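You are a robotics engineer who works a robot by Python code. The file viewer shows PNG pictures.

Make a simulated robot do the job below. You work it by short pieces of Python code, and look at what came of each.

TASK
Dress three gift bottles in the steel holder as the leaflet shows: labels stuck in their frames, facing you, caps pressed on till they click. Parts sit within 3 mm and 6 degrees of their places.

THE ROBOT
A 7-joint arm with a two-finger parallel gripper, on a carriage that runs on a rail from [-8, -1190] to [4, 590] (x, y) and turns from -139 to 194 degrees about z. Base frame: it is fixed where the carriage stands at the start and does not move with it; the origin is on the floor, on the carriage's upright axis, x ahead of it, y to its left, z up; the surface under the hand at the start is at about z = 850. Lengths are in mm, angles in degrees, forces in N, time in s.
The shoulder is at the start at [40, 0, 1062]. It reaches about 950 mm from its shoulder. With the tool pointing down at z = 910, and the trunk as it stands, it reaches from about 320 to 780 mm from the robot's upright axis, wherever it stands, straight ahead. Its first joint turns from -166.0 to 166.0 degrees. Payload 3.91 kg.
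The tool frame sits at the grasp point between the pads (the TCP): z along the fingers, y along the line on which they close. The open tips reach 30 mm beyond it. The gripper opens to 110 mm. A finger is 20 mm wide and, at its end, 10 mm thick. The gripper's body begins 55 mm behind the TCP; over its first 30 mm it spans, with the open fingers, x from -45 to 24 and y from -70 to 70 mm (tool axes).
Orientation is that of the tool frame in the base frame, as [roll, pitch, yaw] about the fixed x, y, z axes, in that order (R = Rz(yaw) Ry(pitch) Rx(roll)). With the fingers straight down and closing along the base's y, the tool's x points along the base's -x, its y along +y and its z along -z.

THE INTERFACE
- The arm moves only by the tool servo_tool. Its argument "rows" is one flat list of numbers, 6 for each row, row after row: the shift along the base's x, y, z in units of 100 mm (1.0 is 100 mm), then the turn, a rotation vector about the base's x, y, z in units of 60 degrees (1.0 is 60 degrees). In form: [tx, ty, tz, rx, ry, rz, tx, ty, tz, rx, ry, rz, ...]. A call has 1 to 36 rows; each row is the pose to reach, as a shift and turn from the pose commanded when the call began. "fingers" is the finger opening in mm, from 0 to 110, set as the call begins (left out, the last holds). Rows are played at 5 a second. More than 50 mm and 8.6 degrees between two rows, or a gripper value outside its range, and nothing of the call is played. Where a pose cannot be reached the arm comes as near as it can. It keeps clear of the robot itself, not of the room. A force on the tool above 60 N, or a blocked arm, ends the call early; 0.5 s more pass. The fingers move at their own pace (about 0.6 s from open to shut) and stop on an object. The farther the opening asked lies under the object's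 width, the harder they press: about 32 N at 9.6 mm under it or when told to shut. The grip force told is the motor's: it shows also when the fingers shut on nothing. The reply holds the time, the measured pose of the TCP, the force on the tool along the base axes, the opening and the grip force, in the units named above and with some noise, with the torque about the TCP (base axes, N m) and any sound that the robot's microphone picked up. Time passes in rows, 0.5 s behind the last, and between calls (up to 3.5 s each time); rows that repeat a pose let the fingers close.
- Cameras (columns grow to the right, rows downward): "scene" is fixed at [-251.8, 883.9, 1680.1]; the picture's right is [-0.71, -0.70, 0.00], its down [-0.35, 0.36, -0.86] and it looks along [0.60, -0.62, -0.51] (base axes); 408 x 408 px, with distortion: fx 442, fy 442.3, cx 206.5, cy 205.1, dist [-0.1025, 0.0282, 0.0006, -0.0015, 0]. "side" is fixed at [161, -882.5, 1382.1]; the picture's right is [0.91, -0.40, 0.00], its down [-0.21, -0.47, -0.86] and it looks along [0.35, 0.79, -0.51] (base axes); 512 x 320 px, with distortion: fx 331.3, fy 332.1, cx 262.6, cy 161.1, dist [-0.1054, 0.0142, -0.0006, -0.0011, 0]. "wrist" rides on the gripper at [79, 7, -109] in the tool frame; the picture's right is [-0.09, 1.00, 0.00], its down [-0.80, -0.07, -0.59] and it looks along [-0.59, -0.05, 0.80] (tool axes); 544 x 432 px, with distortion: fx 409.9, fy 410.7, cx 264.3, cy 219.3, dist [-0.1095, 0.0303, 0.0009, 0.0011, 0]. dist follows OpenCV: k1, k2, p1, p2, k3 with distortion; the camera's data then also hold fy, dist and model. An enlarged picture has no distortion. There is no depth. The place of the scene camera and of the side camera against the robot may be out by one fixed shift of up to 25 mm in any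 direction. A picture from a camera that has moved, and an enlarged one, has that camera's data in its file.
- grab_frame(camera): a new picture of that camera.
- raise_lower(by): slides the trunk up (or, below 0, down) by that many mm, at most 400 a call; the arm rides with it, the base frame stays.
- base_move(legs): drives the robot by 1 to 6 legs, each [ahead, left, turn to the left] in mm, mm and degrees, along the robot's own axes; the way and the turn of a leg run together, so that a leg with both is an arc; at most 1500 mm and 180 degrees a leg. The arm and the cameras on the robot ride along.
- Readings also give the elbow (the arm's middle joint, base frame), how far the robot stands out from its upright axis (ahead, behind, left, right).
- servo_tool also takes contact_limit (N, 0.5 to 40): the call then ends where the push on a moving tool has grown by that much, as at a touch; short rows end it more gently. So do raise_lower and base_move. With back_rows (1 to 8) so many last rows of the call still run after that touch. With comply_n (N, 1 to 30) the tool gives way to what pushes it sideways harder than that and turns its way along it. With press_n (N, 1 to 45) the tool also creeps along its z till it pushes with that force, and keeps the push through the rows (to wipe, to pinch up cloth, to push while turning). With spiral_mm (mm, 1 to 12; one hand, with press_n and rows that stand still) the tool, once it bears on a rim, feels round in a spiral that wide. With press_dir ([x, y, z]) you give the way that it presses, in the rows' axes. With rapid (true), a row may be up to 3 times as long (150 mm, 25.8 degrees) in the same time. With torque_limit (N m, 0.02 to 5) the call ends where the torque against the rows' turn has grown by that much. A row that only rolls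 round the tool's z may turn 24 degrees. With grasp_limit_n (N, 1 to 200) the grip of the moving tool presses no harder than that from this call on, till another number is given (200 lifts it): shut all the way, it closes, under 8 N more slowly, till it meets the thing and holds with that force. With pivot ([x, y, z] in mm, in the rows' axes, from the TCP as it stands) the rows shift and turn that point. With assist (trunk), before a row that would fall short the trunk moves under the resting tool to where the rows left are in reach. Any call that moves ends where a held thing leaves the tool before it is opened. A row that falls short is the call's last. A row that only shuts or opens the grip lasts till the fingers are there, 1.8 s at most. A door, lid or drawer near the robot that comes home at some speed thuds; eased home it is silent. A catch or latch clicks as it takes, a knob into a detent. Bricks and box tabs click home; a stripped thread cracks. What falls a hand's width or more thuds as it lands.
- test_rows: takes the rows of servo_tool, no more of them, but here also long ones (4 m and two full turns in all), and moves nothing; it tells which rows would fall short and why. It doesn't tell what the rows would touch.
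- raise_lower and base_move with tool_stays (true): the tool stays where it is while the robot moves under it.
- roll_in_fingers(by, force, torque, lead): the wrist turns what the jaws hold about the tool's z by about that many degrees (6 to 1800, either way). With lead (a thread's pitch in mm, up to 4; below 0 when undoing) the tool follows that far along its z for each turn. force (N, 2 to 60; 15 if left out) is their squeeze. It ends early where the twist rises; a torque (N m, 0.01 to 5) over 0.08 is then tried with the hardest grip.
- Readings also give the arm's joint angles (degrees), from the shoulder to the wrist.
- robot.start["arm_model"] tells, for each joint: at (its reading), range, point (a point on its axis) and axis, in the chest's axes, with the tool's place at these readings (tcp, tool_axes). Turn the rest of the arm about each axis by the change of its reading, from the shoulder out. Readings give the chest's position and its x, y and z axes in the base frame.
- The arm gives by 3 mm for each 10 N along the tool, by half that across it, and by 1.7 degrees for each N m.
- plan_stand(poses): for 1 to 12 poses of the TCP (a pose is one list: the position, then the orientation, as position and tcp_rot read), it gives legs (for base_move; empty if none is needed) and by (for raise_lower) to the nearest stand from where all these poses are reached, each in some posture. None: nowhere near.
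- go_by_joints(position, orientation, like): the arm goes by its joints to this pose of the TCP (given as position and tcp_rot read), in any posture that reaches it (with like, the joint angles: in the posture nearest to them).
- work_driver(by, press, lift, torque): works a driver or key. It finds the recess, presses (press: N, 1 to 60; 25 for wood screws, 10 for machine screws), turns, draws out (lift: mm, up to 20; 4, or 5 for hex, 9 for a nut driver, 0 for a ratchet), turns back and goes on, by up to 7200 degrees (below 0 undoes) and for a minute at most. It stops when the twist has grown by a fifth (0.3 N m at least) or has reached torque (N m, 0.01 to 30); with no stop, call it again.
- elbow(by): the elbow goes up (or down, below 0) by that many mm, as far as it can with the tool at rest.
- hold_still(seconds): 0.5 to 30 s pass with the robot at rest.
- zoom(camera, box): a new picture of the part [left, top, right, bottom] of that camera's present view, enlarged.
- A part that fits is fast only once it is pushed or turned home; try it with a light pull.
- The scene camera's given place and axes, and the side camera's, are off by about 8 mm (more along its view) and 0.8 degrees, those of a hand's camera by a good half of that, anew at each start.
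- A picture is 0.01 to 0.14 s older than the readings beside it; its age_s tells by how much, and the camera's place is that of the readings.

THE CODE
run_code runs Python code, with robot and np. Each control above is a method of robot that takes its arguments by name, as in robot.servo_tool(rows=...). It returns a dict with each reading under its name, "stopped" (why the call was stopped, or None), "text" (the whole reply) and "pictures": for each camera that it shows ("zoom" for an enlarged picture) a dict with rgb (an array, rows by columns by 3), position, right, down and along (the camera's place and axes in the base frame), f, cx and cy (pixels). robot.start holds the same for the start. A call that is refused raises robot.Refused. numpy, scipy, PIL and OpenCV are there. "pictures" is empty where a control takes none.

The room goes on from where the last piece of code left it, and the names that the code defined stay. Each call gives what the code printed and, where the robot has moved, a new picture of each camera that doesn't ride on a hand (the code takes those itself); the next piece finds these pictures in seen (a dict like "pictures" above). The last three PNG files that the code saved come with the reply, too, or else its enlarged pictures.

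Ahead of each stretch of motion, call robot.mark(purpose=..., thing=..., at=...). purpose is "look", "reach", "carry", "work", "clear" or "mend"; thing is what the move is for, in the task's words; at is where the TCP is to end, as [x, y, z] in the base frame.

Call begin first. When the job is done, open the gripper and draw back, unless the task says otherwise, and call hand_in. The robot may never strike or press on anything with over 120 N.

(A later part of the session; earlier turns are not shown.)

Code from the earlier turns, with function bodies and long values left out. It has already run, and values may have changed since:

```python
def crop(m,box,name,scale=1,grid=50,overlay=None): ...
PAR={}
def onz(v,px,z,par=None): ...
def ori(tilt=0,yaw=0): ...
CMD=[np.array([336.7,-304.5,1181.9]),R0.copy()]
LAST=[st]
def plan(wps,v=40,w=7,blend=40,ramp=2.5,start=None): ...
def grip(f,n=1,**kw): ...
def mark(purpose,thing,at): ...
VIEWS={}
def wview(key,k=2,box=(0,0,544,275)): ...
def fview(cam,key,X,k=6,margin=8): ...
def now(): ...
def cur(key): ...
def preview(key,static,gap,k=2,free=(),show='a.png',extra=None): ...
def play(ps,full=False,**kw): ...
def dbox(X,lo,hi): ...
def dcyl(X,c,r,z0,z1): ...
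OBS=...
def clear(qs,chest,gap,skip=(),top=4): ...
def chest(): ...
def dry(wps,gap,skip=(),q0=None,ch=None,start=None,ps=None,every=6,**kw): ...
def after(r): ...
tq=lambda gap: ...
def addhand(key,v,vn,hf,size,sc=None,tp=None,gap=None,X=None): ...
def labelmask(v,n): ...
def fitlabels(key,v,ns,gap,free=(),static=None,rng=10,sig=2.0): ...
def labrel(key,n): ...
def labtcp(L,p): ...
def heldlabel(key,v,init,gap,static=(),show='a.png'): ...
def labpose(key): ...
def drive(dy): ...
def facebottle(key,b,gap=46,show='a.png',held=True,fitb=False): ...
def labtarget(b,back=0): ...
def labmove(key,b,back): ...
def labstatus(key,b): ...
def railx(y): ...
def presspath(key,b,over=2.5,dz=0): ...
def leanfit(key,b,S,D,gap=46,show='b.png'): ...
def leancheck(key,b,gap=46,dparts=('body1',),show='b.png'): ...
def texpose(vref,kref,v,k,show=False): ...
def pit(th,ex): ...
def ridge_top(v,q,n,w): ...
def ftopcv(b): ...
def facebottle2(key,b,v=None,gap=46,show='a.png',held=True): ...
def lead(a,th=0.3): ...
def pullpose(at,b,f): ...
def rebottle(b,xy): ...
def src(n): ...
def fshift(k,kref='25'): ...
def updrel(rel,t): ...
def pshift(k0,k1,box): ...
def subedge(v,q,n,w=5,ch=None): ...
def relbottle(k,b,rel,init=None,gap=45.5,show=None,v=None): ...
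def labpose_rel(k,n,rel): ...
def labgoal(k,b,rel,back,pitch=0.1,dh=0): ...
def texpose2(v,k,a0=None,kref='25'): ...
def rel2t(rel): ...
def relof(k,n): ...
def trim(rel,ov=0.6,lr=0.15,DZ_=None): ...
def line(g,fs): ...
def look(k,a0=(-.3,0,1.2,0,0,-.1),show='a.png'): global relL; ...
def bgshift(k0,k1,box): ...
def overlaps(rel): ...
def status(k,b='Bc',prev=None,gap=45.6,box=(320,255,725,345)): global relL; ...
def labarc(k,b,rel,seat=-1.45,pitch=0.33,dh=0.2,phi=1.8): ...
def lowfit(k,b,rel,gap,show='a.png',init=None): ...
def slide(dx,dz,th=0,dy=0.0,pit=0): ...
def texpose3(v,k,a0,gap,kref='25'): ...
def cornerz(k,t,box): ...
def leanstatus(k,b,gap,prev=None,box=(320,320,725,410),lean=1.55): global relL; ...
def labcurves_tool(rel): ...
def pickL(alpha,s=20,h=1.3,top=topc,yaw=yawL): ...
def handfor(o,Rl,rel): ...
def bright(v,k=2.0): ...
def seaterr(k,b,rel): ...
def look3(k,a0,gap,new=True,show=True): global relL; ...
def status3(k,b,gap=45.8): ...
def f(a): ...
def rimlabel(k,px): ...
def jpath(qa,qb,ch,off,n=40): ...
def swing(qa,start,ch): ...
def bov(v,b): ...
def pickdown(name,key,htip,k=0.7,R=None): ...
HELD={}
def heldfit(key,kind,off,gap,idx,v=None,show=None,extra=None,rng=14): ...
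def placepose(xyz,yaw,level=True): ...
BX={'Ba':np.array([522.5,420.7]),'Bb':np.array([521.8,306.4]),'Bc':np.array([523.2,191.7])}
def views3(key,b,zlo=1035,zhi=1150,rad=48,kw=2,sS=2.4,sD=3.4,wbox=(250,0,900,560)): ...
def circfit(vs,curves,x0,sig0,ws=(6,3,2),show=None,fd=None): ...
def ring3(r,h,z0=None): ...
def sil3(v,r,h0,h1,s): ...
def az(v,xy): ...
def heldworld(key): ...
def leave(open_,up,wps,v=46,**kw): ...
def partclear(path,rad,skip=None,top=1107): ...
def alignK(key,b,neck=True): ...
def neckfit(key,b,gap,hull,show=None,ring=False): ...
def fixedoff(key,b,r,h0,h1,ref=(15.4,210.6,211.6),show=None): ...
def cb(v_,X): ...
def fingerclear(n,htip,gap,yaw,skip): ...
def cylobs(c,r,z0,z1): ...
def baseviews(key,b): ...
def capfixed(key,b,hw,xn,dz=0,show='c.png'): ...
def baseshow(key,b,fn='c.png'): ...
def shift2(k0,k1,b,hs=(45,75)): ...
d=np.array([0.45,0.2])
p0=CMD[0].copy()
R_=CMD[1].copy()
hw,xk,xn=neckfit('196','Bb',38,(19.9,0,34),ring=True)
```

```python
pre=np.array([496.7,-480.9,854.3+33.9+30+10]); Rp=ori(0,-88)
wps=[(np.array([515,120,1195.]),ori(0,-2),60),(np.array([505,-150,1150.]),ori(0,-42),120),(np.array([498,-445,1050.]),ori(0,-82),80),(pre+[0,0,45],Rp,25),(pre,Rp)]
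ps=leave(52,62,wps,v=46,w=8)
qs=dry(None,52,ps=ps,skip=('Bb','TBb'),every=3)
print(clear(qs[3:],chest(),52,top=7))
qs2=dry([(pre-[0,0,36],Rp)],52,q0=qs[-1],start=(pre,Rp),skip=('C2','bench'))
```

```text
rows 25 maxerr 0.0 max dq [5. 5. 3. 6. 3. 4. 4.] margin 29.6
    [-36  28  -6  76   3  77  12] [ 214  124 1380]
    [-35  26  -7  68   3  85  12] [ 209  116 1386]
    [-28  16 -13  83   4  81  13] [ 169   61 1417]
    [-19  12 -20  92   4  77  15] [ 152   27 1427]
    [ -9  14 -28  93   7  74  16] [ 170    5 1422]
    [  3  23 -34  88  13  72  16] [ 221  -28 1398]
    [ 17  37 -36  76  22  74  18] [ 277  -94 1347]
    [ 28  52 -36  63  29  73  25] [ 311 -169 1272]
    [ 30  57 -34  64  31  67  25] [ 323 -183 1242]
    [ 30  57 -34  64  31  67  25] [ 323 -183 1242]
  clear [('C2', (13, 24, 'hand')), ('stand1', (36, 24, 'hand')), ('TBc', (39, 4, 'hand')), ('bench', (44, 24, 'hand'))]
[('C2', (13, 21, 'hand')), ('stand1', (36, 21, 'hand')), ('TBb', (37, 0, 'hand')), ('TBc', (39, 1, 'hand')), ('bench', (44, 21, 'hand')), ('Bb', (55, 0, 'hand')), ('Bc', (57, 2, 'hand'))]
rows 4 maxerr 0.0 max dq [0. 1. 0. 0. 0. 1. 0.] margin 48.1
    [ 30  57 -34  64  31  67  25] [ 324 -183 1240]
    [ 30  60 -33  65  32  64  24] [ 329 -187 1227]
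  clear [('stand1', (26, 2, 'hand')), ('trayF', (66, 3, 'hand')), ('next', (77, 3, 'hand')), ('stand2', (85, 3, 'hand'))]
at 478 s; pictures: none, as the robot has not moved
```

```python
mark('reach','third gold cap',pre)
r=play(ps,fingers=52.0)
v=preview('197',{'C2':[0,1,2]},52,k=2)
X=np.array([[x,y,z] for x in (480,565) for y in (150,460) for z in (1040,1125)])
vS=fview('scene','197',X,margin=0)
crop(vS,cb(vS,X),'b.png',1.6,50)
```

```text
t 483.5 pos [ 495.4 -482.2  926.6] err [-1.3 -1.3 -1.6] [ 0.21 -0.19  0.2 ] F [0.3, -1.1, -0.1] M [0.01, -0.02, -0.02] gap 51.6 grip 0.0 q [30, 57, -35, 64, 32, 68, 24] stop None
   extra {"joints allow a turn about the tool's z of": [160.0, -230.0]}
shift [-2. -6.] vis-read [ 0.92 -0.31  1.09] vis-cmd [-0.38 -1.61 -0.51]
at 484 s; pictures: scene, side, a.png, b.png
```

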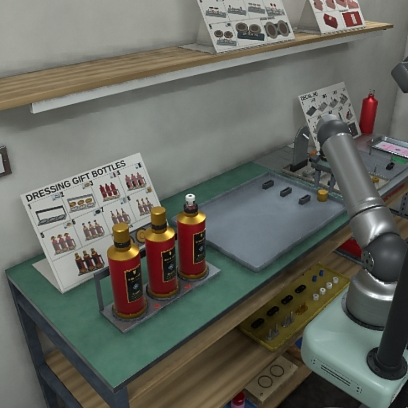

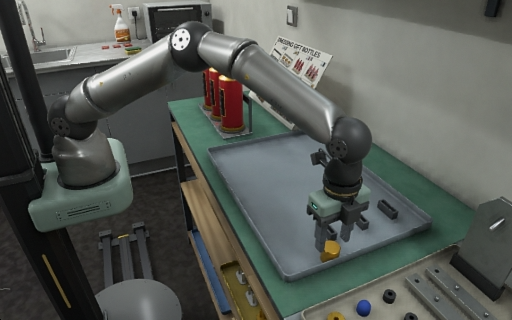

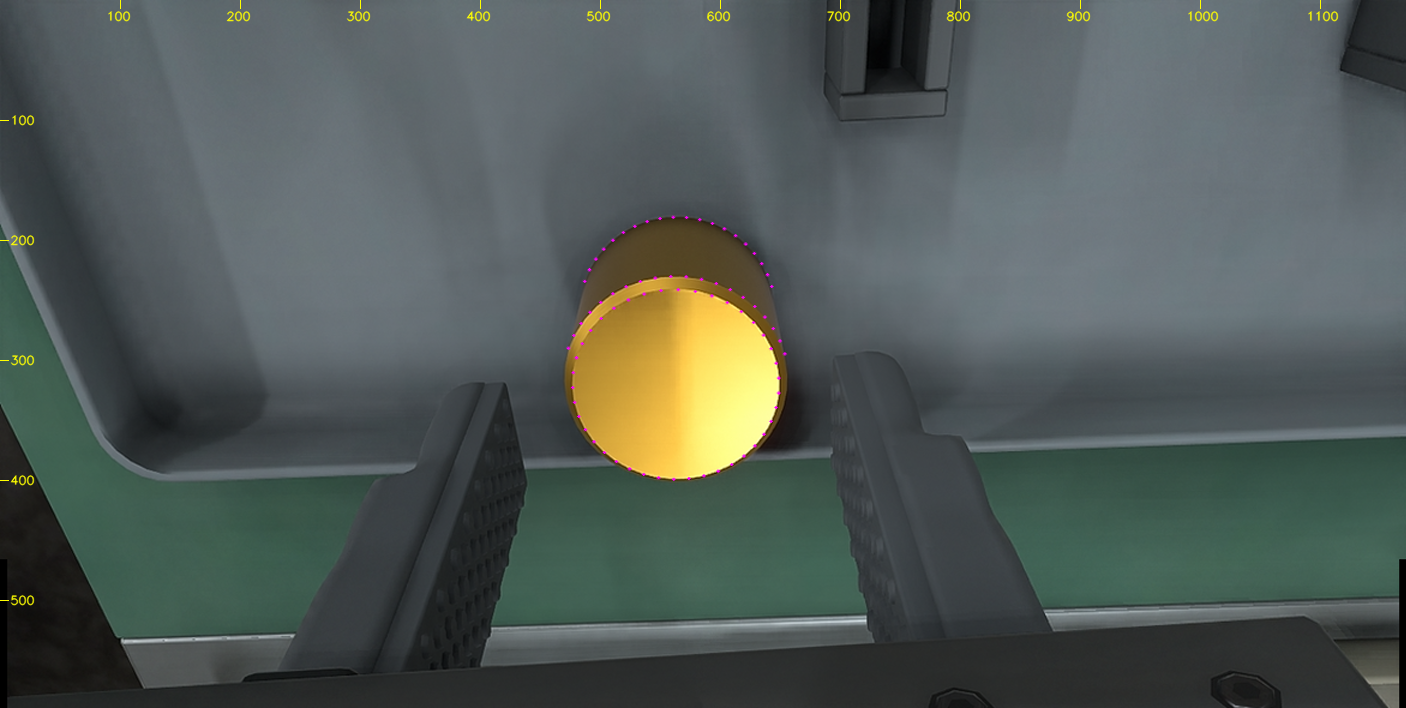

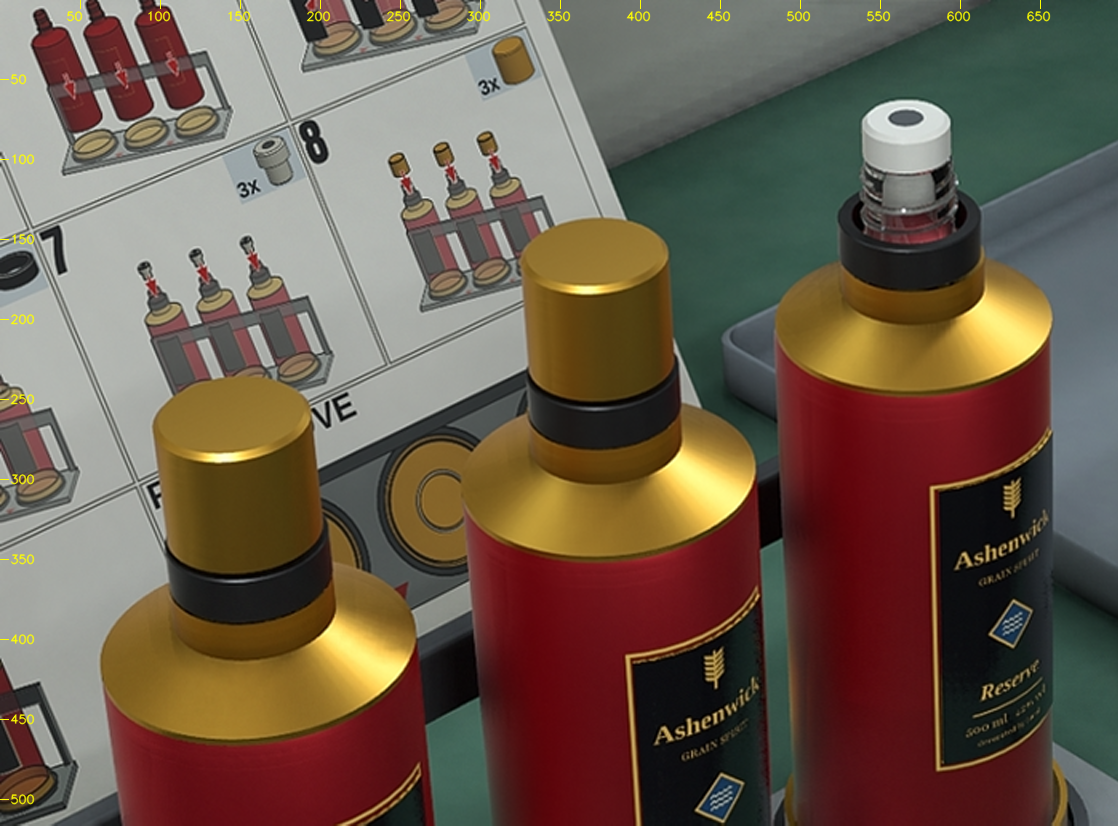

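```python
print(np.round(CMD[0],1), LAST[0]['position'], LAST[0]['finger_gap'], LAST[0]['time_s'])
print(np.round(now()[0],1))
v=VIEWS['W197']; c=cur('197')
for px in [(470,388),(690,377),(250,395),(900,370)]:
    W=np.array(onz(v,np.array([px],float),874)).reshape(-1)[:3]
    print(px,np.round(W,1),'tool',np.round((W-np.r_[PAR['C2'],874])@c[1],1))
print([k for k in OBS if k[0] in 'CPR'])
```

```text
[ 496.7 -480.9  928.2] [495.4, -482.2, 926.6] 51.6 483.5
[ 495.2 -481.   926.3]
(470, 388) [ 473.  -503.2  874. ] tool [-21.4 -24.5  -0.1]
(690, 377) [ 525.7 -502.8  874. ] tool [-22.9  28.1   0. ]
(250, 395) [ 419.6 -502.6  874. ] tool [-18.7 -77.9  -0.3]
(900, 370) [ 575.2 -503.3  874. ] tool [-25.3  77.6   0.2]
['C2']
at 484 s; pictures: none, as the robot has not moved
```

```python
g_=pickdown('C2','197',8.3,k=0.6); print(g_[0], g_[0]-CMD[0])
mark('reach','third gold cap',g_[0])
r=play(line(g_,[0.25,0.62,0.9,1.0]),fingers=47.0)
v=preview('198',{'C2':[0,1,2]},47,k=2,show=None)
c=cur('198'); o_=(np.r_[PAR['C2'],854.3]-c[0])@c[1]; print('part in tool',o_)
if abs(o_[1])<1.6 and abs(o_[0])<2.5:
    r=grip(36,1,grasp_limit_n=6)
    r=grip(29,1,grasp_limit_n=200)
    OBS.pop('C2',None)
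    v=wview('199',2)
    heldfit('199','C',[o_[0],0,o_[2]],38.5,[0,1,2],v=v,show='a.png',rng=6)
    tgt=placepose([BX['Bc'][0]+0.2,BX['Bc'][1],1121.0],10); p0=CMD[0].copy(); R_=CMD[1].copy()
    wps=[(p0+[0,6,55],R_,22),(np.array([503,-250,1110.]),ori(0,-50),120),(np.array([517,80,1196.]),ori(0,0),70),(tgt[0]+[0,0,27],tgt[1],18),tgt]
    ps=plan(wps,v=46,w=8,ramp=3)
    ps[0]=(ps[0][0]+[0,0.8,0],ps[0][1])
    qs=dry(None,40,ps=ps,every=3)
    path=[p+R@HELD['o'] for p,R in ps]
    for p in path: print(np.round(p,1))
    print(partclear(np.array(path),19.8,top=1117.5), partclear(np.array(path[:-3]),19.8,top=1117.5))
```

```text
[ 496.93 -479.97  892.92] [  0.23   0.93 -35.28]
t 484.7 pos [ 497.  -480.6  891. ] err [ 0.07 -0.63 -1.92] [ 0.21 -0.19  0.2 ] F [-0.1, -1.1, -0.2] M [0.0, 0.03, -0.01] gap 46.8 grip 0.0 q [31, 60, -34, 65, 32, 64, 24] stop None
   extra {"joints allow a turn about the tool's z of": [160.0, -230.0]}
shift [ 2. -8.] vis-read [-0.55 -1.15  0.93] vis-cmd [-0.49 -1.78 -0.99]
part in tool [ 0.69  0.17 37.63]
t 485.5 pos [ 496.9 -480.5  891.2] err [-0.03 -0.53 -1.72] [ 0.21 -0.19  0.2 ] F [0.3, -0.6, 0.9] M [-0.01, 0.0, 0.0] gap 38.6 grip 4.3 q [31, 60, -34, 65, 32, 64, 24] stop None
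   extra {'mean force': [-0.09, 0.47, 0.25], "joints allow a turn about the tool's z of": [160.0, -230.0]}
t 486.1 pos [ 496.9 -480.5  891.2] err [-0.03 -0.53 -1.72] [ 0.21 -0.19  0.2 ] F [0.5, -0.4, 0.5] M [-0.01, 0.0, 0.02] gap 37.5 grip 29.4 q [31, 60, -33, 65, 32, 64, 24] stop None
   extra {'mean force': [0.16, -0.02, 0.23], "joints allow a turn about the tool's z of": [160.0, -230.0]}
Ch199 in tool [ 0.65 -0.38 37.76] tilt in tool (deg) [0.13 0.57] world [ 496.49 -479.39  854.29    0.05    0.38]
rows 21 maxerr 0.0 max dq [4. 5. 3. 6. 3. 3. 4.] margin 34.3
    [ 29  59 -34  66  32  64  24] [ 328 -184 1233]
    [ 23  48 -35  73  27  67  20] [ 310 -139 1294]
    [ 11  33 -35  85  19  68  13] [ 263  -66 1366]
    [ -1  20 -32  92  11  71  10] [ 204  -16 1407]
    [-12  13 -25  94   6  74   9] [ 163   11 1424]
    [-21  13 -17  89   4  79   5] [ 156   33 1425]
    [-29  18 -11  81   4  81   8] [ 181   69 1411]
    [-30  19 -11  84   4  77   8] [ 185   74 1408]
  clear [('TBc', (6, 20, 'hand')), ('bench', (16, 0, 'hand')), ('Bc', (24, 20, 'hand')), ('stand1', (24, 0, 'hand'))]
[ 496.5 -477.7  862.6]
[ 496.5 -476.1  885. ]
[ 496.8 -462.7  916.8]
[ 497.7 -428.4  942.7]
[ 498.6 -392.   969.1]
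[ 499.5 -355.5  995.6]
[ 500.5 -318.5 1021.2]
[ 501.7 -279.9 1044.3]
[ 503.1 -239.8 1064.7]
[ 504.6 -198.3 1082. ]
[ 506.3 -155.7 1096.4]
[ 508.1 -112.3 1108.1]
[ 509.9  -68.8 1119.5]
[ 511.8  -25.3 1130.8]
[ 513.7   18.2 1142.2]
[ 515.5   56.8 1150. ]
[ 517.8  100.4 1154.1]
[ 520.5  145.4 1152.2]
[ 522.8  182.2 1147.4]
[ 523.4  191.4 1128.5]
[ 523.4  191.4 1121. ]
{'Ba': 176.3, 'Bb': 74.2, 'Bc': 3.5} {'Ba': 230.5, 'Bb': 125.0, 'Bc': 35.1}
at 486 s; pictures: scene, side, a.png
```

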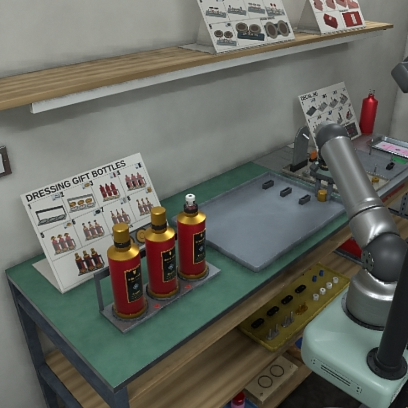

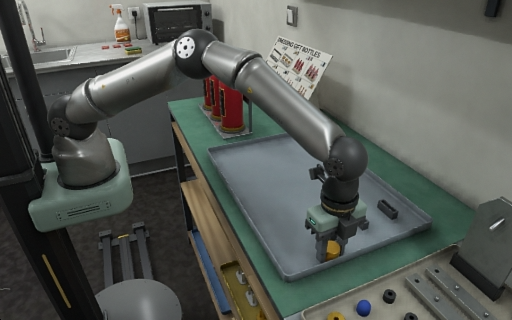

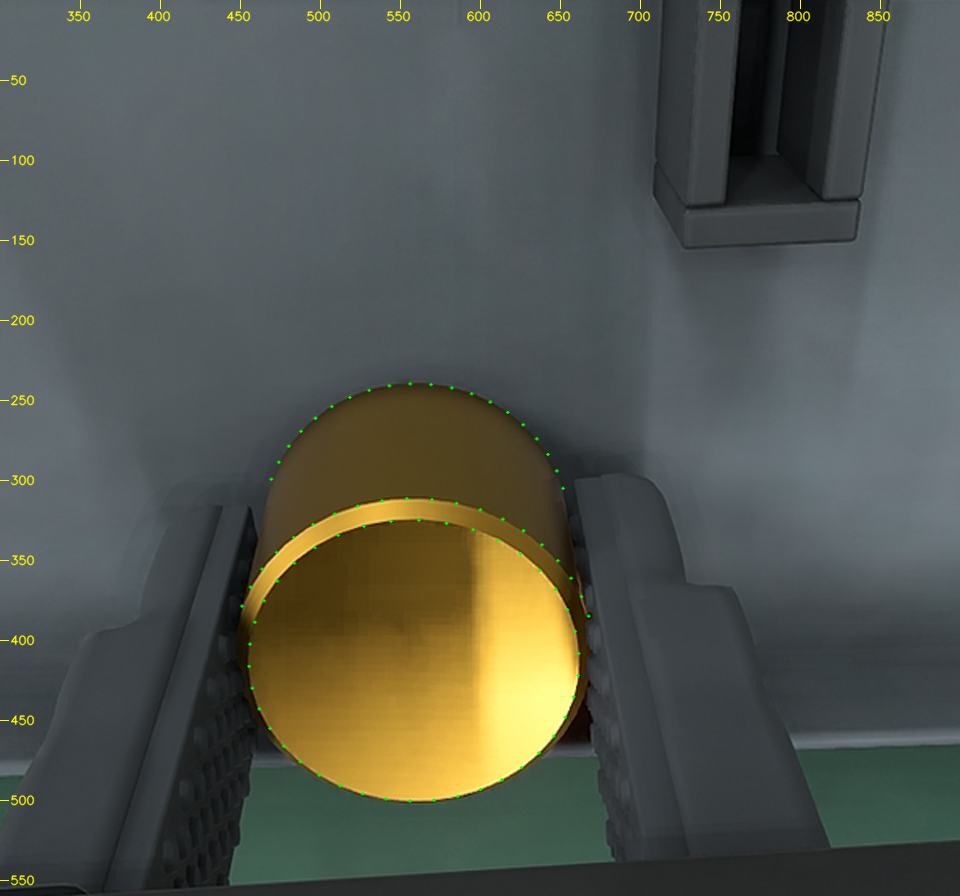

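```python
mark('carry','third gold cap onto the near bottle',tgt[0]-[0,0,32])
r=play(ps)
v,vS,vD=views3('200','Bc',zlo=1060,zhi=1165,rad=32,sS=3.0,sD=3.8)
o0=HELD['o'].copy()
heldfit('200','C',HELD['o'],38,[0,1,2],v=v,rng=6)
o1=HELD['o'].copy(); HELD['o']=np.array([0.8*o0[0]+0.2*o1[0],0.5*(o0[1]+o1[1]),0.8*o0[2]+0.2*o1[2]])
hw,xk,xn=neckfit('200','Bc',38,(19.9,0,34),ring=True)
capfixed('200','Bc',hw,xn,xk[2])
```

```text
t 490.8 pos [ 524.1  189.9 1158.3] err [-0.03 -1.63 -0.46] [ 0.18  0.31 -0.  ] F [-0.1, 0.3, 0.3] M [-0.02, 0.01, -0.02] gap 37.5 grip 29.1 q [-28, 19, -10, 84, 4, 77, 8] stop None
   extra {"joints allow a turn about the tool's z of": [210.0, -190.0]}
Ch200 in tool [ 0.68 -0.36 37.5 ] tilt in tool (deg) [0.23 0.52] world [ 523.35  190.6  1121.13    0.24    0.19]
held [ 523.37  190.6  1120.92] collar [522.96 191.8    0.18] 0.13 ring [523.98 191.8 ] 0.2 held-collar [ 0.41 -1.21] held-ring [-0.62 -1.2 ]
at 491 s; pictures: scene, side, b.png, a.png, c.png
```

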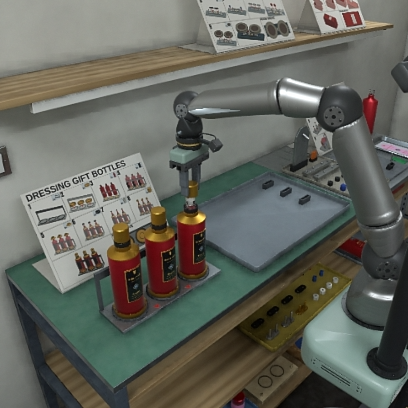

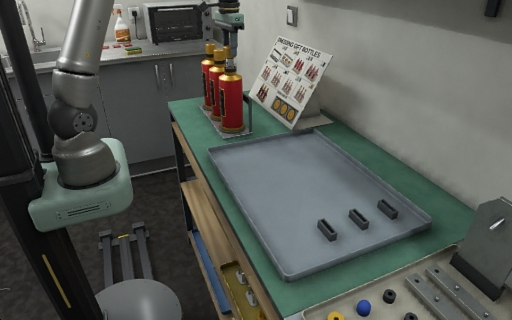

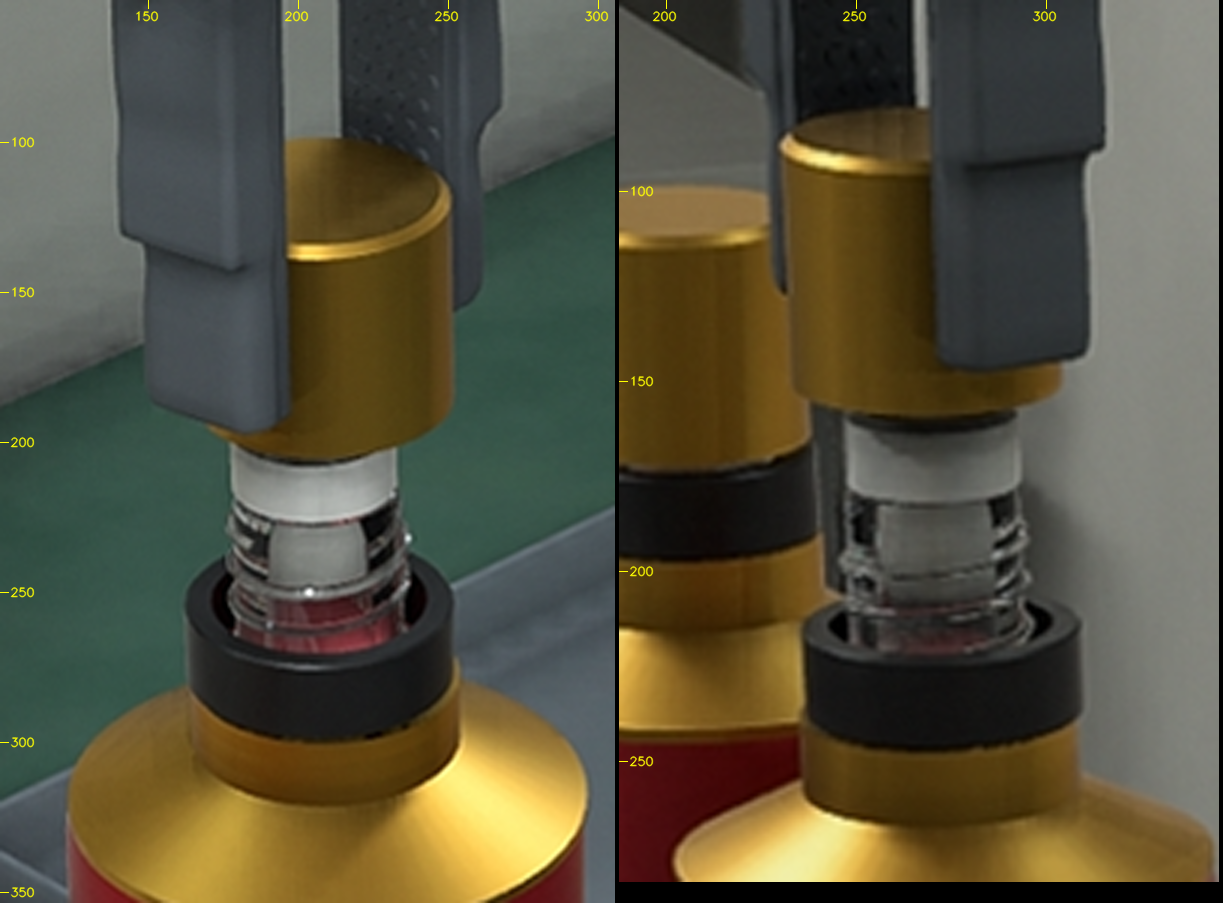

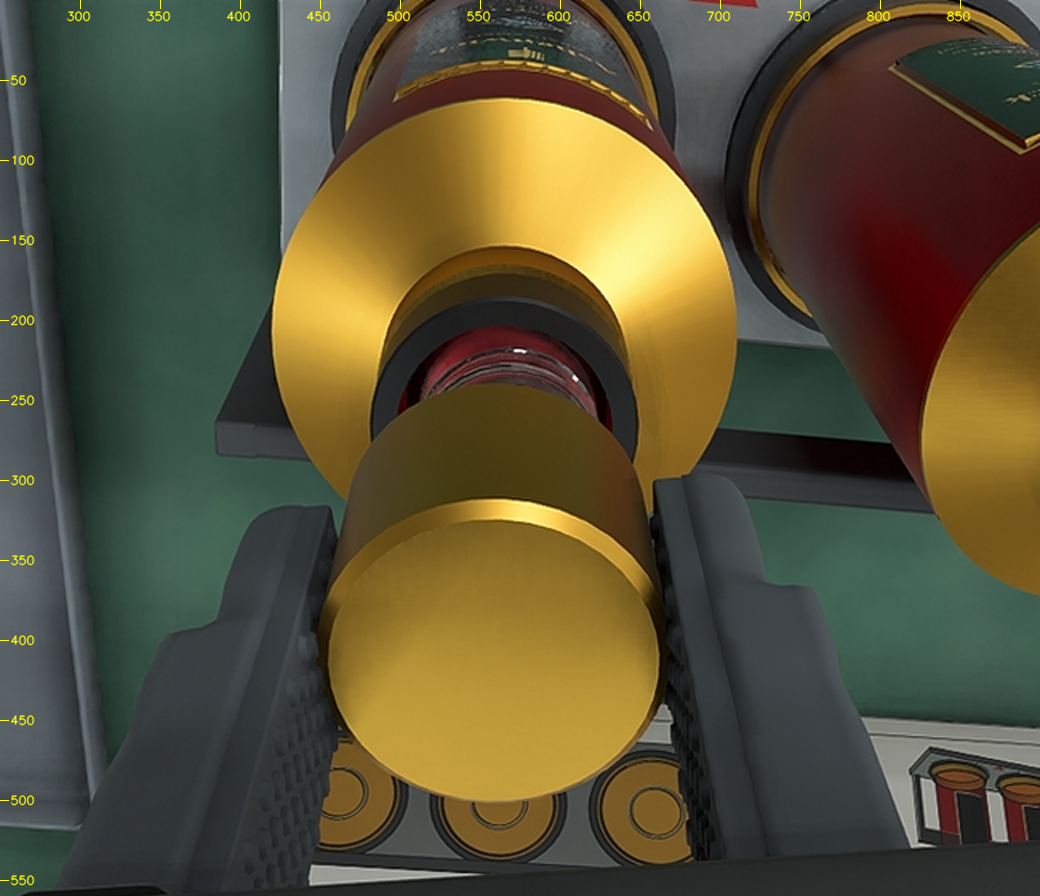

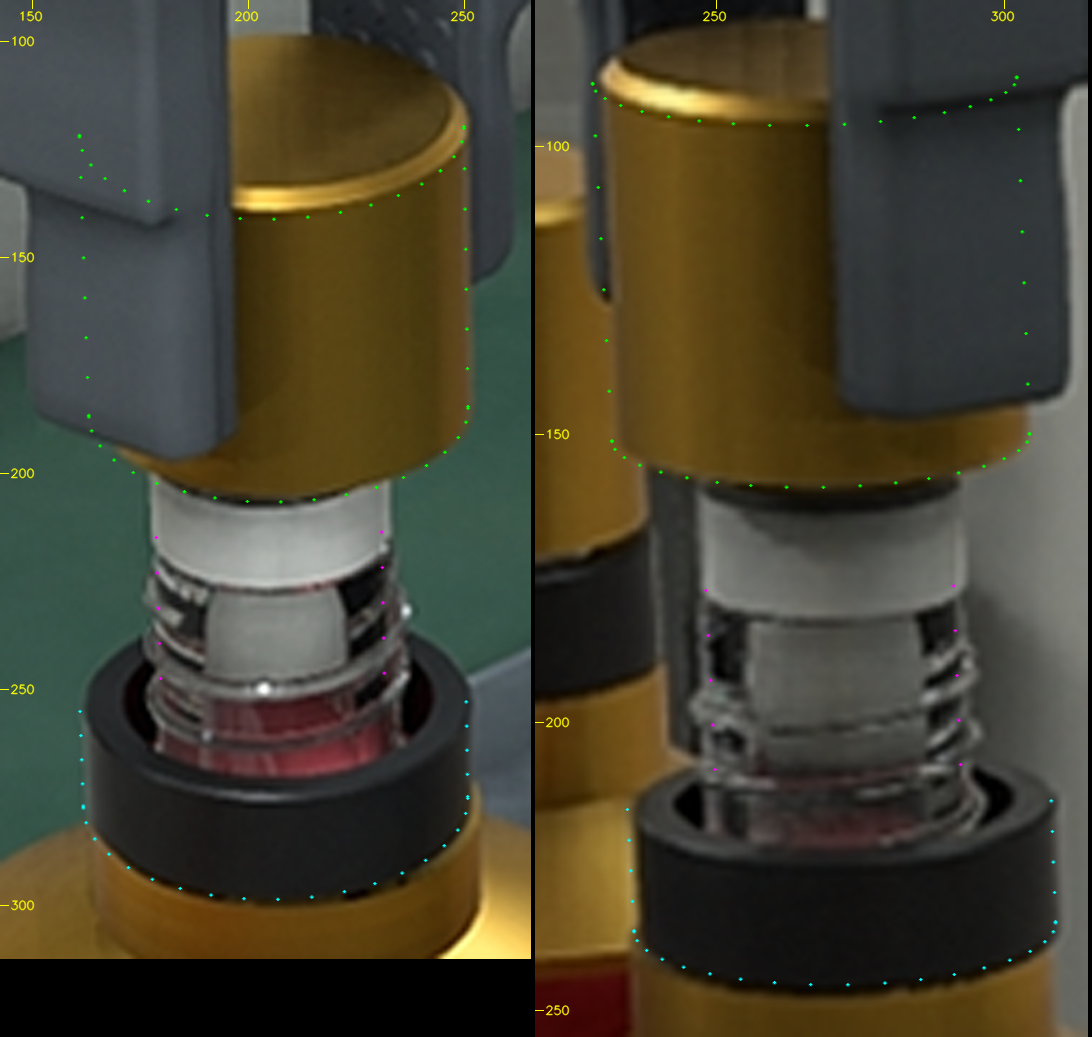

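```python
p0=CMD[0].copy(); R_=CMD[1].copy(); d=np.array([0.15,0.75])
r=play([(p0+np.r_[d,-z],R_) for z in (1.2,4.5,8.8,11.7)],contact_limit=3.0)
v,vS,vD=views3('201','Bc',zlo=1060,zhi=1150,rad=32,sS=3.0,sD=3.8)
hw,xk,xn=neckfit('201','Bc',38,(19.9,0,34),ring=True)
capfixed('201','Bc',hw,xn,xk[2])
```

```text
t 492.0 pos [ 523.5  191.3 1146.9] err [-0.78 -0.98 -0.16] [ 0.18  0.31 -0.  ] F [-0.3, 0.7, -0.1] M [0.01, 0.01, 0.0] gap 37.5 grip 29.2 q [-28, 20, -10, 85, 4, 75, 8] stop None
   extra {"joints allow a turn about the tool's z of": [210.0, -190.0]}
held [ 523.12  191.57 1109.05] collar [522.37 191.23   0.57] 0.13 ring [523.44 191.2 ] 0.17 held-collar [0.75 0.35] held-ring [-0.32  0.37]
at 492 s; pictures: scene, side, b.png, a.png, c.png
```

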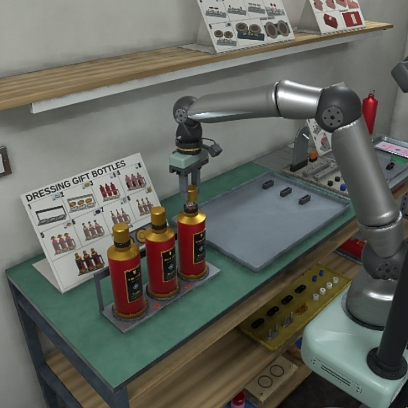

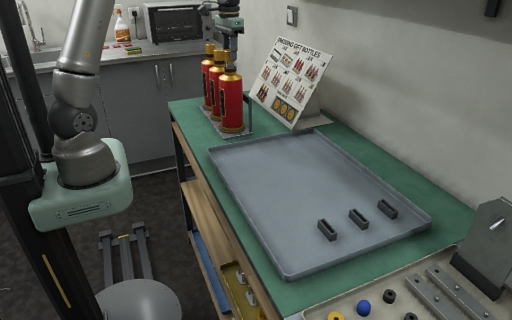

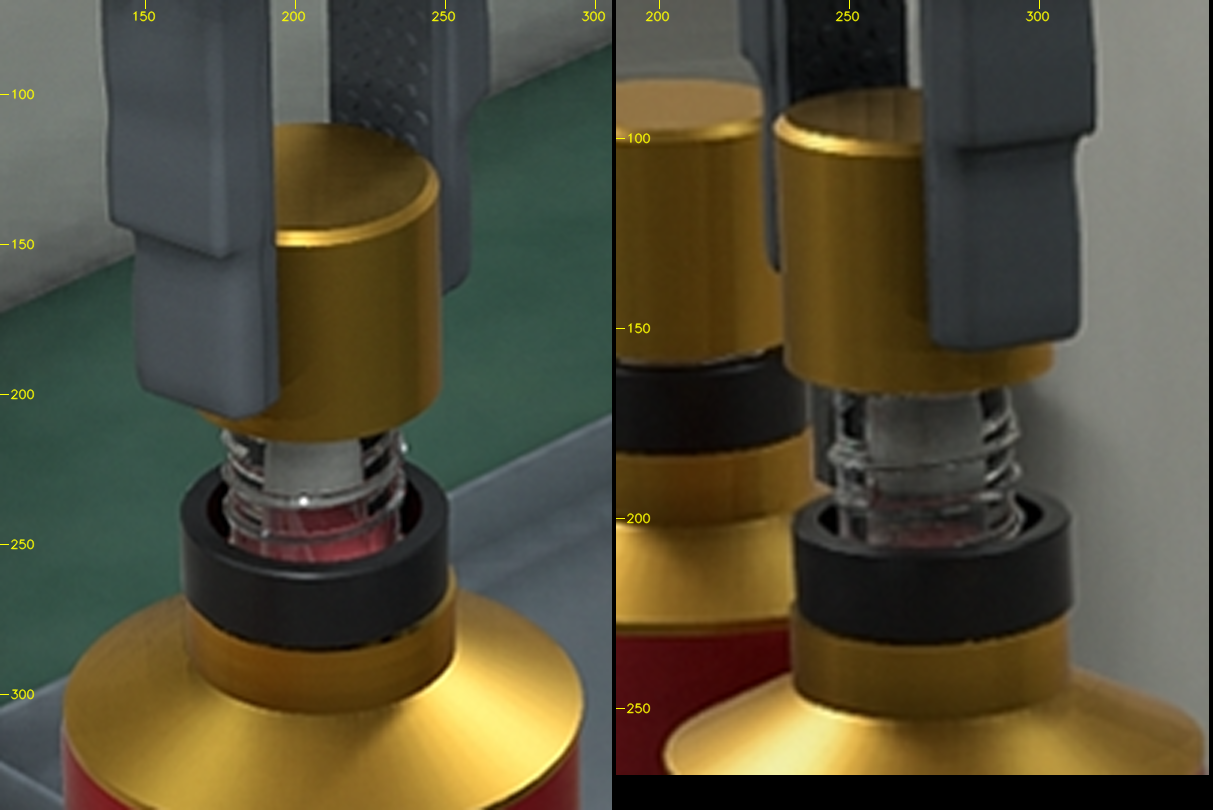

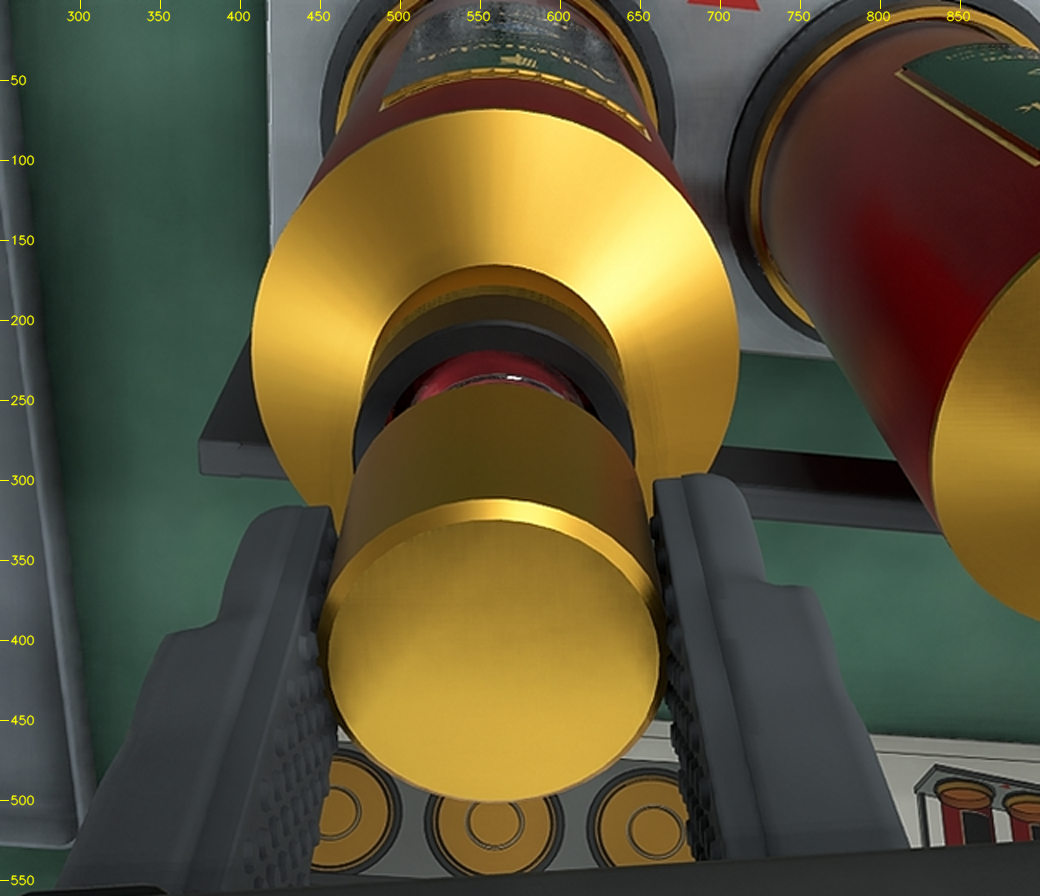

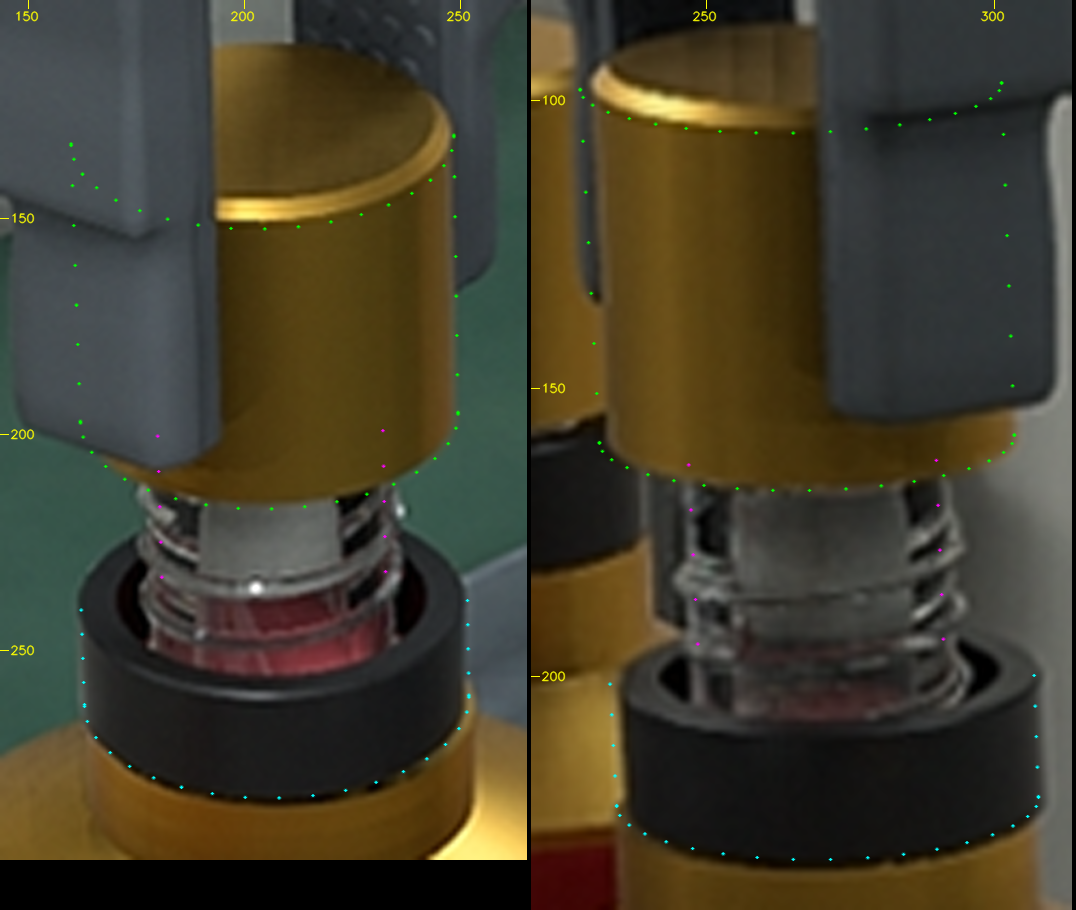

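```python
baseshow('201','Bc')
p0=CMD[0].copy(); R_=CMD[1].copy()
r=play([(p0+[0,0,-z],R_) for z in (1.0,2.8,5.5,9.5,13.5,16.8,19.0,20.3)],contact_limit=3.0)
v,vS,vD=views3('202','Bc',zlo=1060,zhi=1150,rad=32,sS=3.0,sD=3.8)
hw,xk,xn=neckfit('202','Bc',38,(19.9,0,34),ring=True); print('cap bottom rel',hw[2]-xk[2])
```

```text
t 493.9 pos [ 524.2  192.7 1127.3] err [-0.08  0.42  0.54] [ 0.18  0.31 -0.  ] F [0.6, 0.2, 1.1] M [-0.02, -0.02, -0.01] gap 37.5 grip 29.2 q [-28, 20, -10, 88, 5, 72, 8] stop None
   extra {"joints allow a turn about the tool's z of": [210.0, -190.0]}
held [ 523.29  192.26 1089.22] collar [523.23 191.96   0.27] 0.13 ring [523.06 191.9 ] 0.07 held-collar [0.06 0.3 ] held-ring [0.23 0.36]
cap bottom rel 1088.944210539875
at 494 s; pictures: scene, side, c.png, b.png, a.png
```

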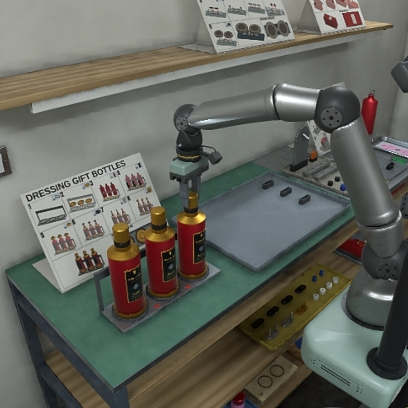

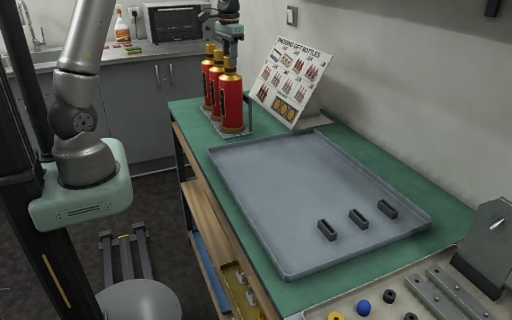

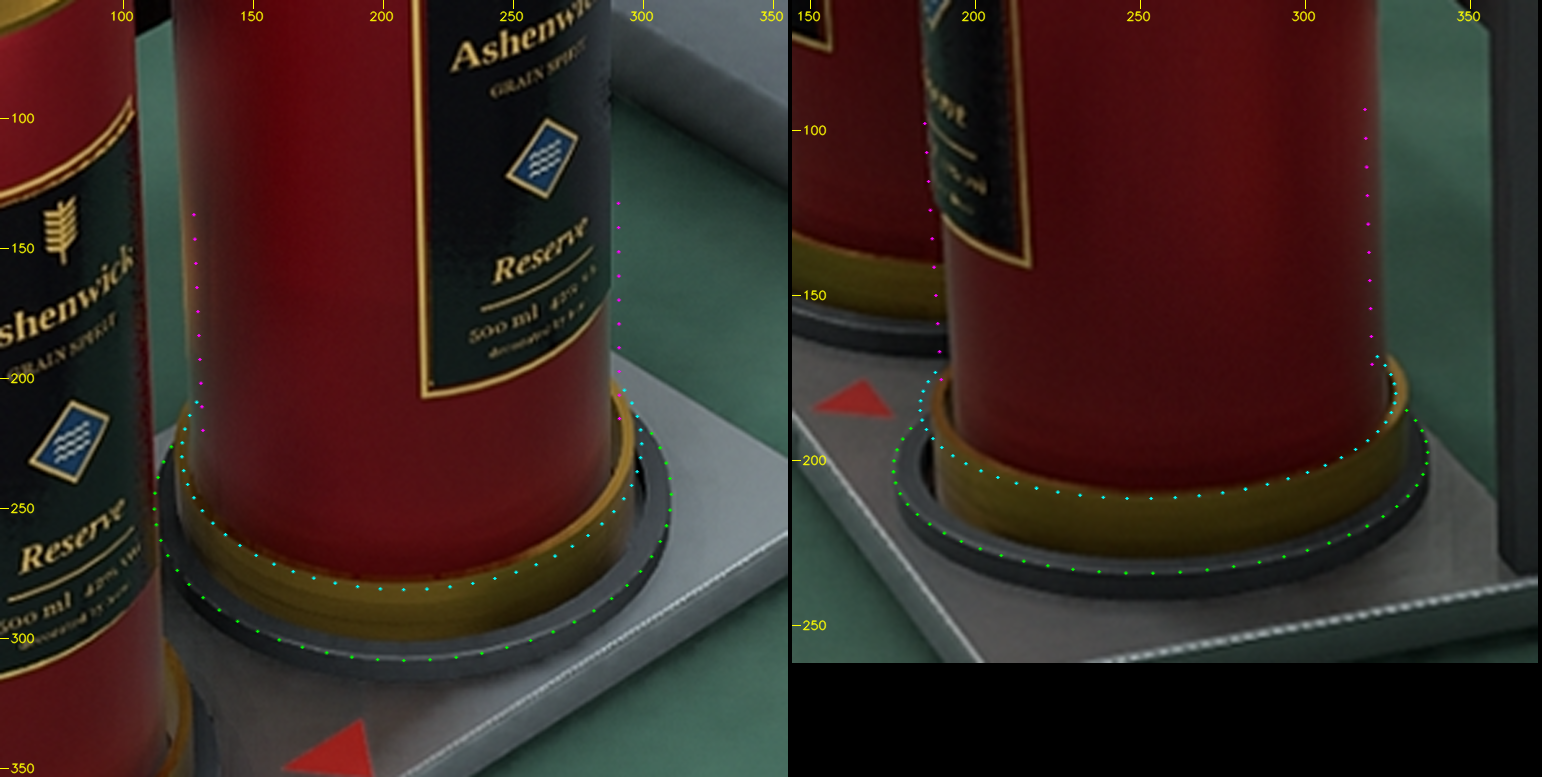

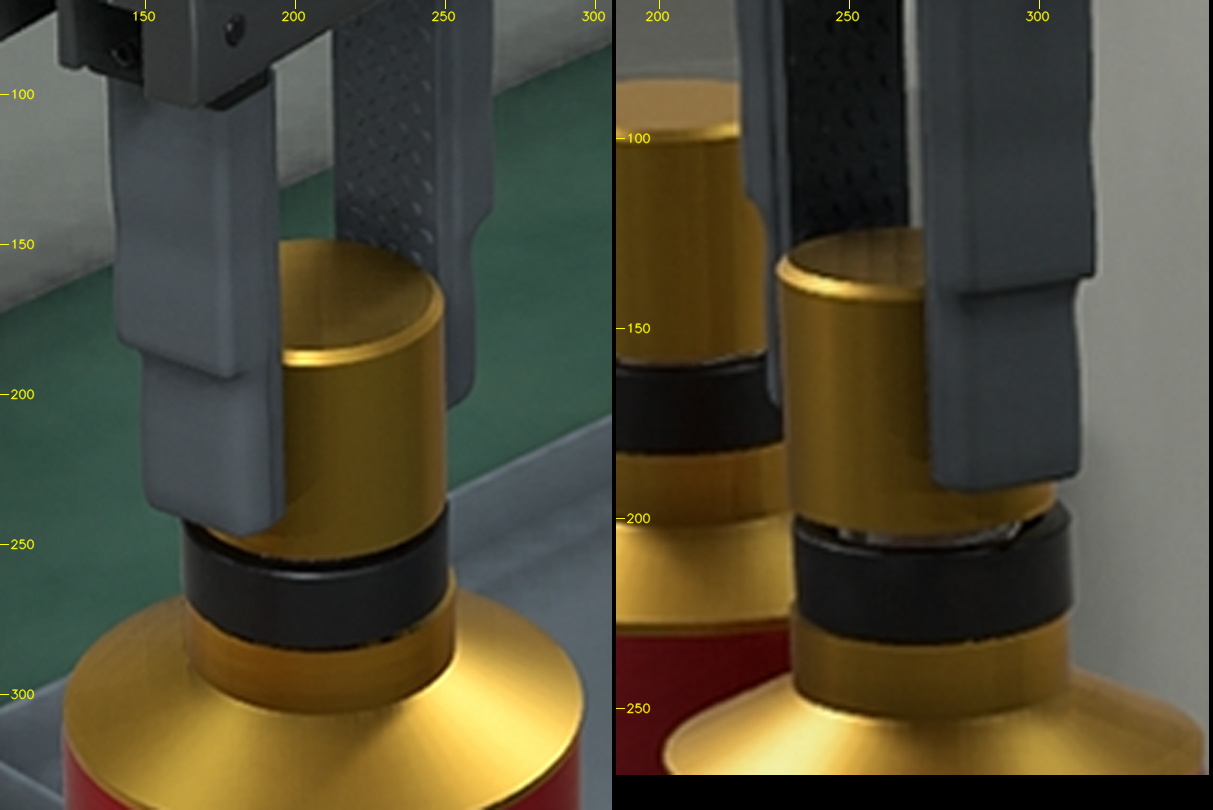

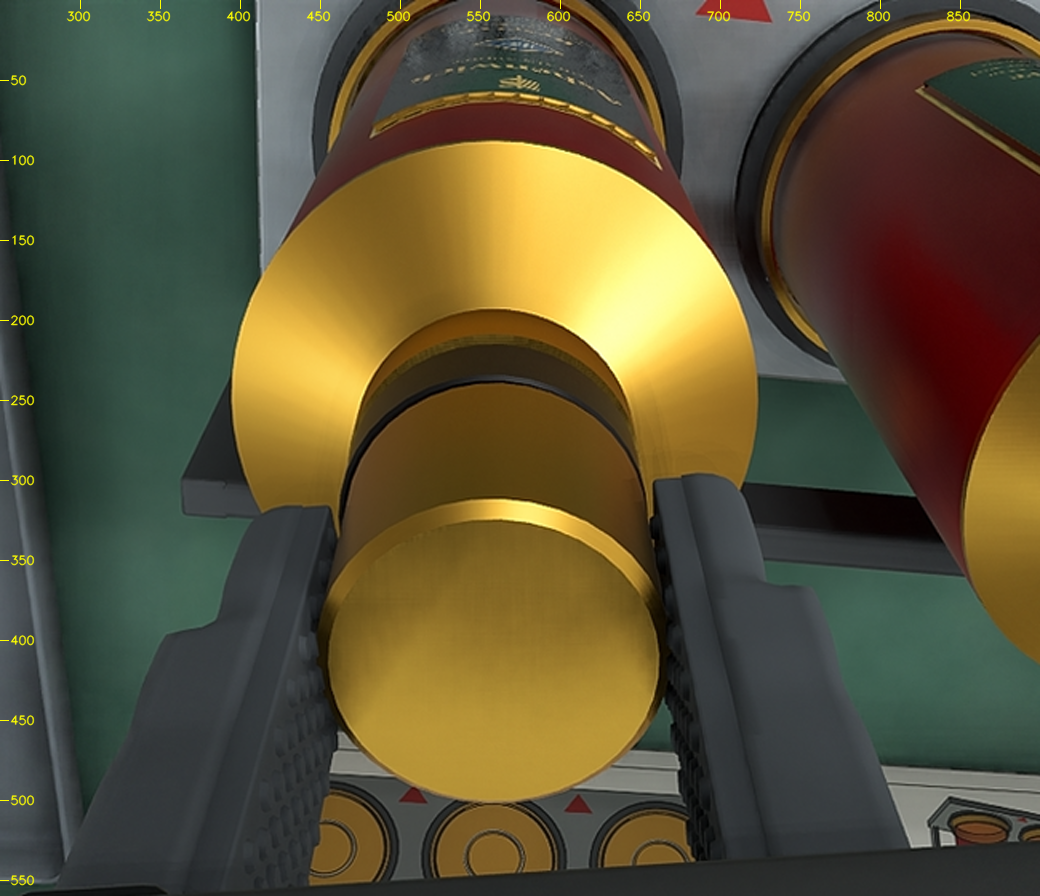

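```python
p0=CMD[0].copy(); R_=CMD[1].copy()
mark('work','press the third gold cap home',p0-[0,0,1.5])
r=play([(p0+[0.25,0,-z],R_) for z in (1.5,3.0,4.5,6.0,7.2)],contact_limit=30.0)
v,vS,vD=views3('203','Bc',zlo=1060,zhi=1150,rad=32,sS=3.0,sD=3.8)
hw,xk,xn=neckfit('203','Bc',38,(19.9,0,34),ring=True); print('cap bottom rel',hw[2]-xk[2])
```

```text
t 495.1 pos [ 525.2  191.8 1124.8] err [ 0.67 -0.48  5.24] [ 0.05 -0.12  0.2 ] F [1.2, -0.3, 12.7] M [-0.15, 0.03, 0.02] gap 37.5 grip 29.3 q [-28, 20, -10, 88, 4, 72, 8] stop None
   extra {"joints allow a turn about the tool's z of": [210.0, -190.0], 'heard': 'snap'}
held [ 524.1   191.88 1084.55] collar [523.55 191.56  -3.24] 0.16 ring [523.34 191.51] 0.04 held-collar [0.55 0.32] held-ring [0.76 0.38]
cap bottom rel 1087.7881556219058
at 495 s; pictures: scene, side, b.png, a.png
```

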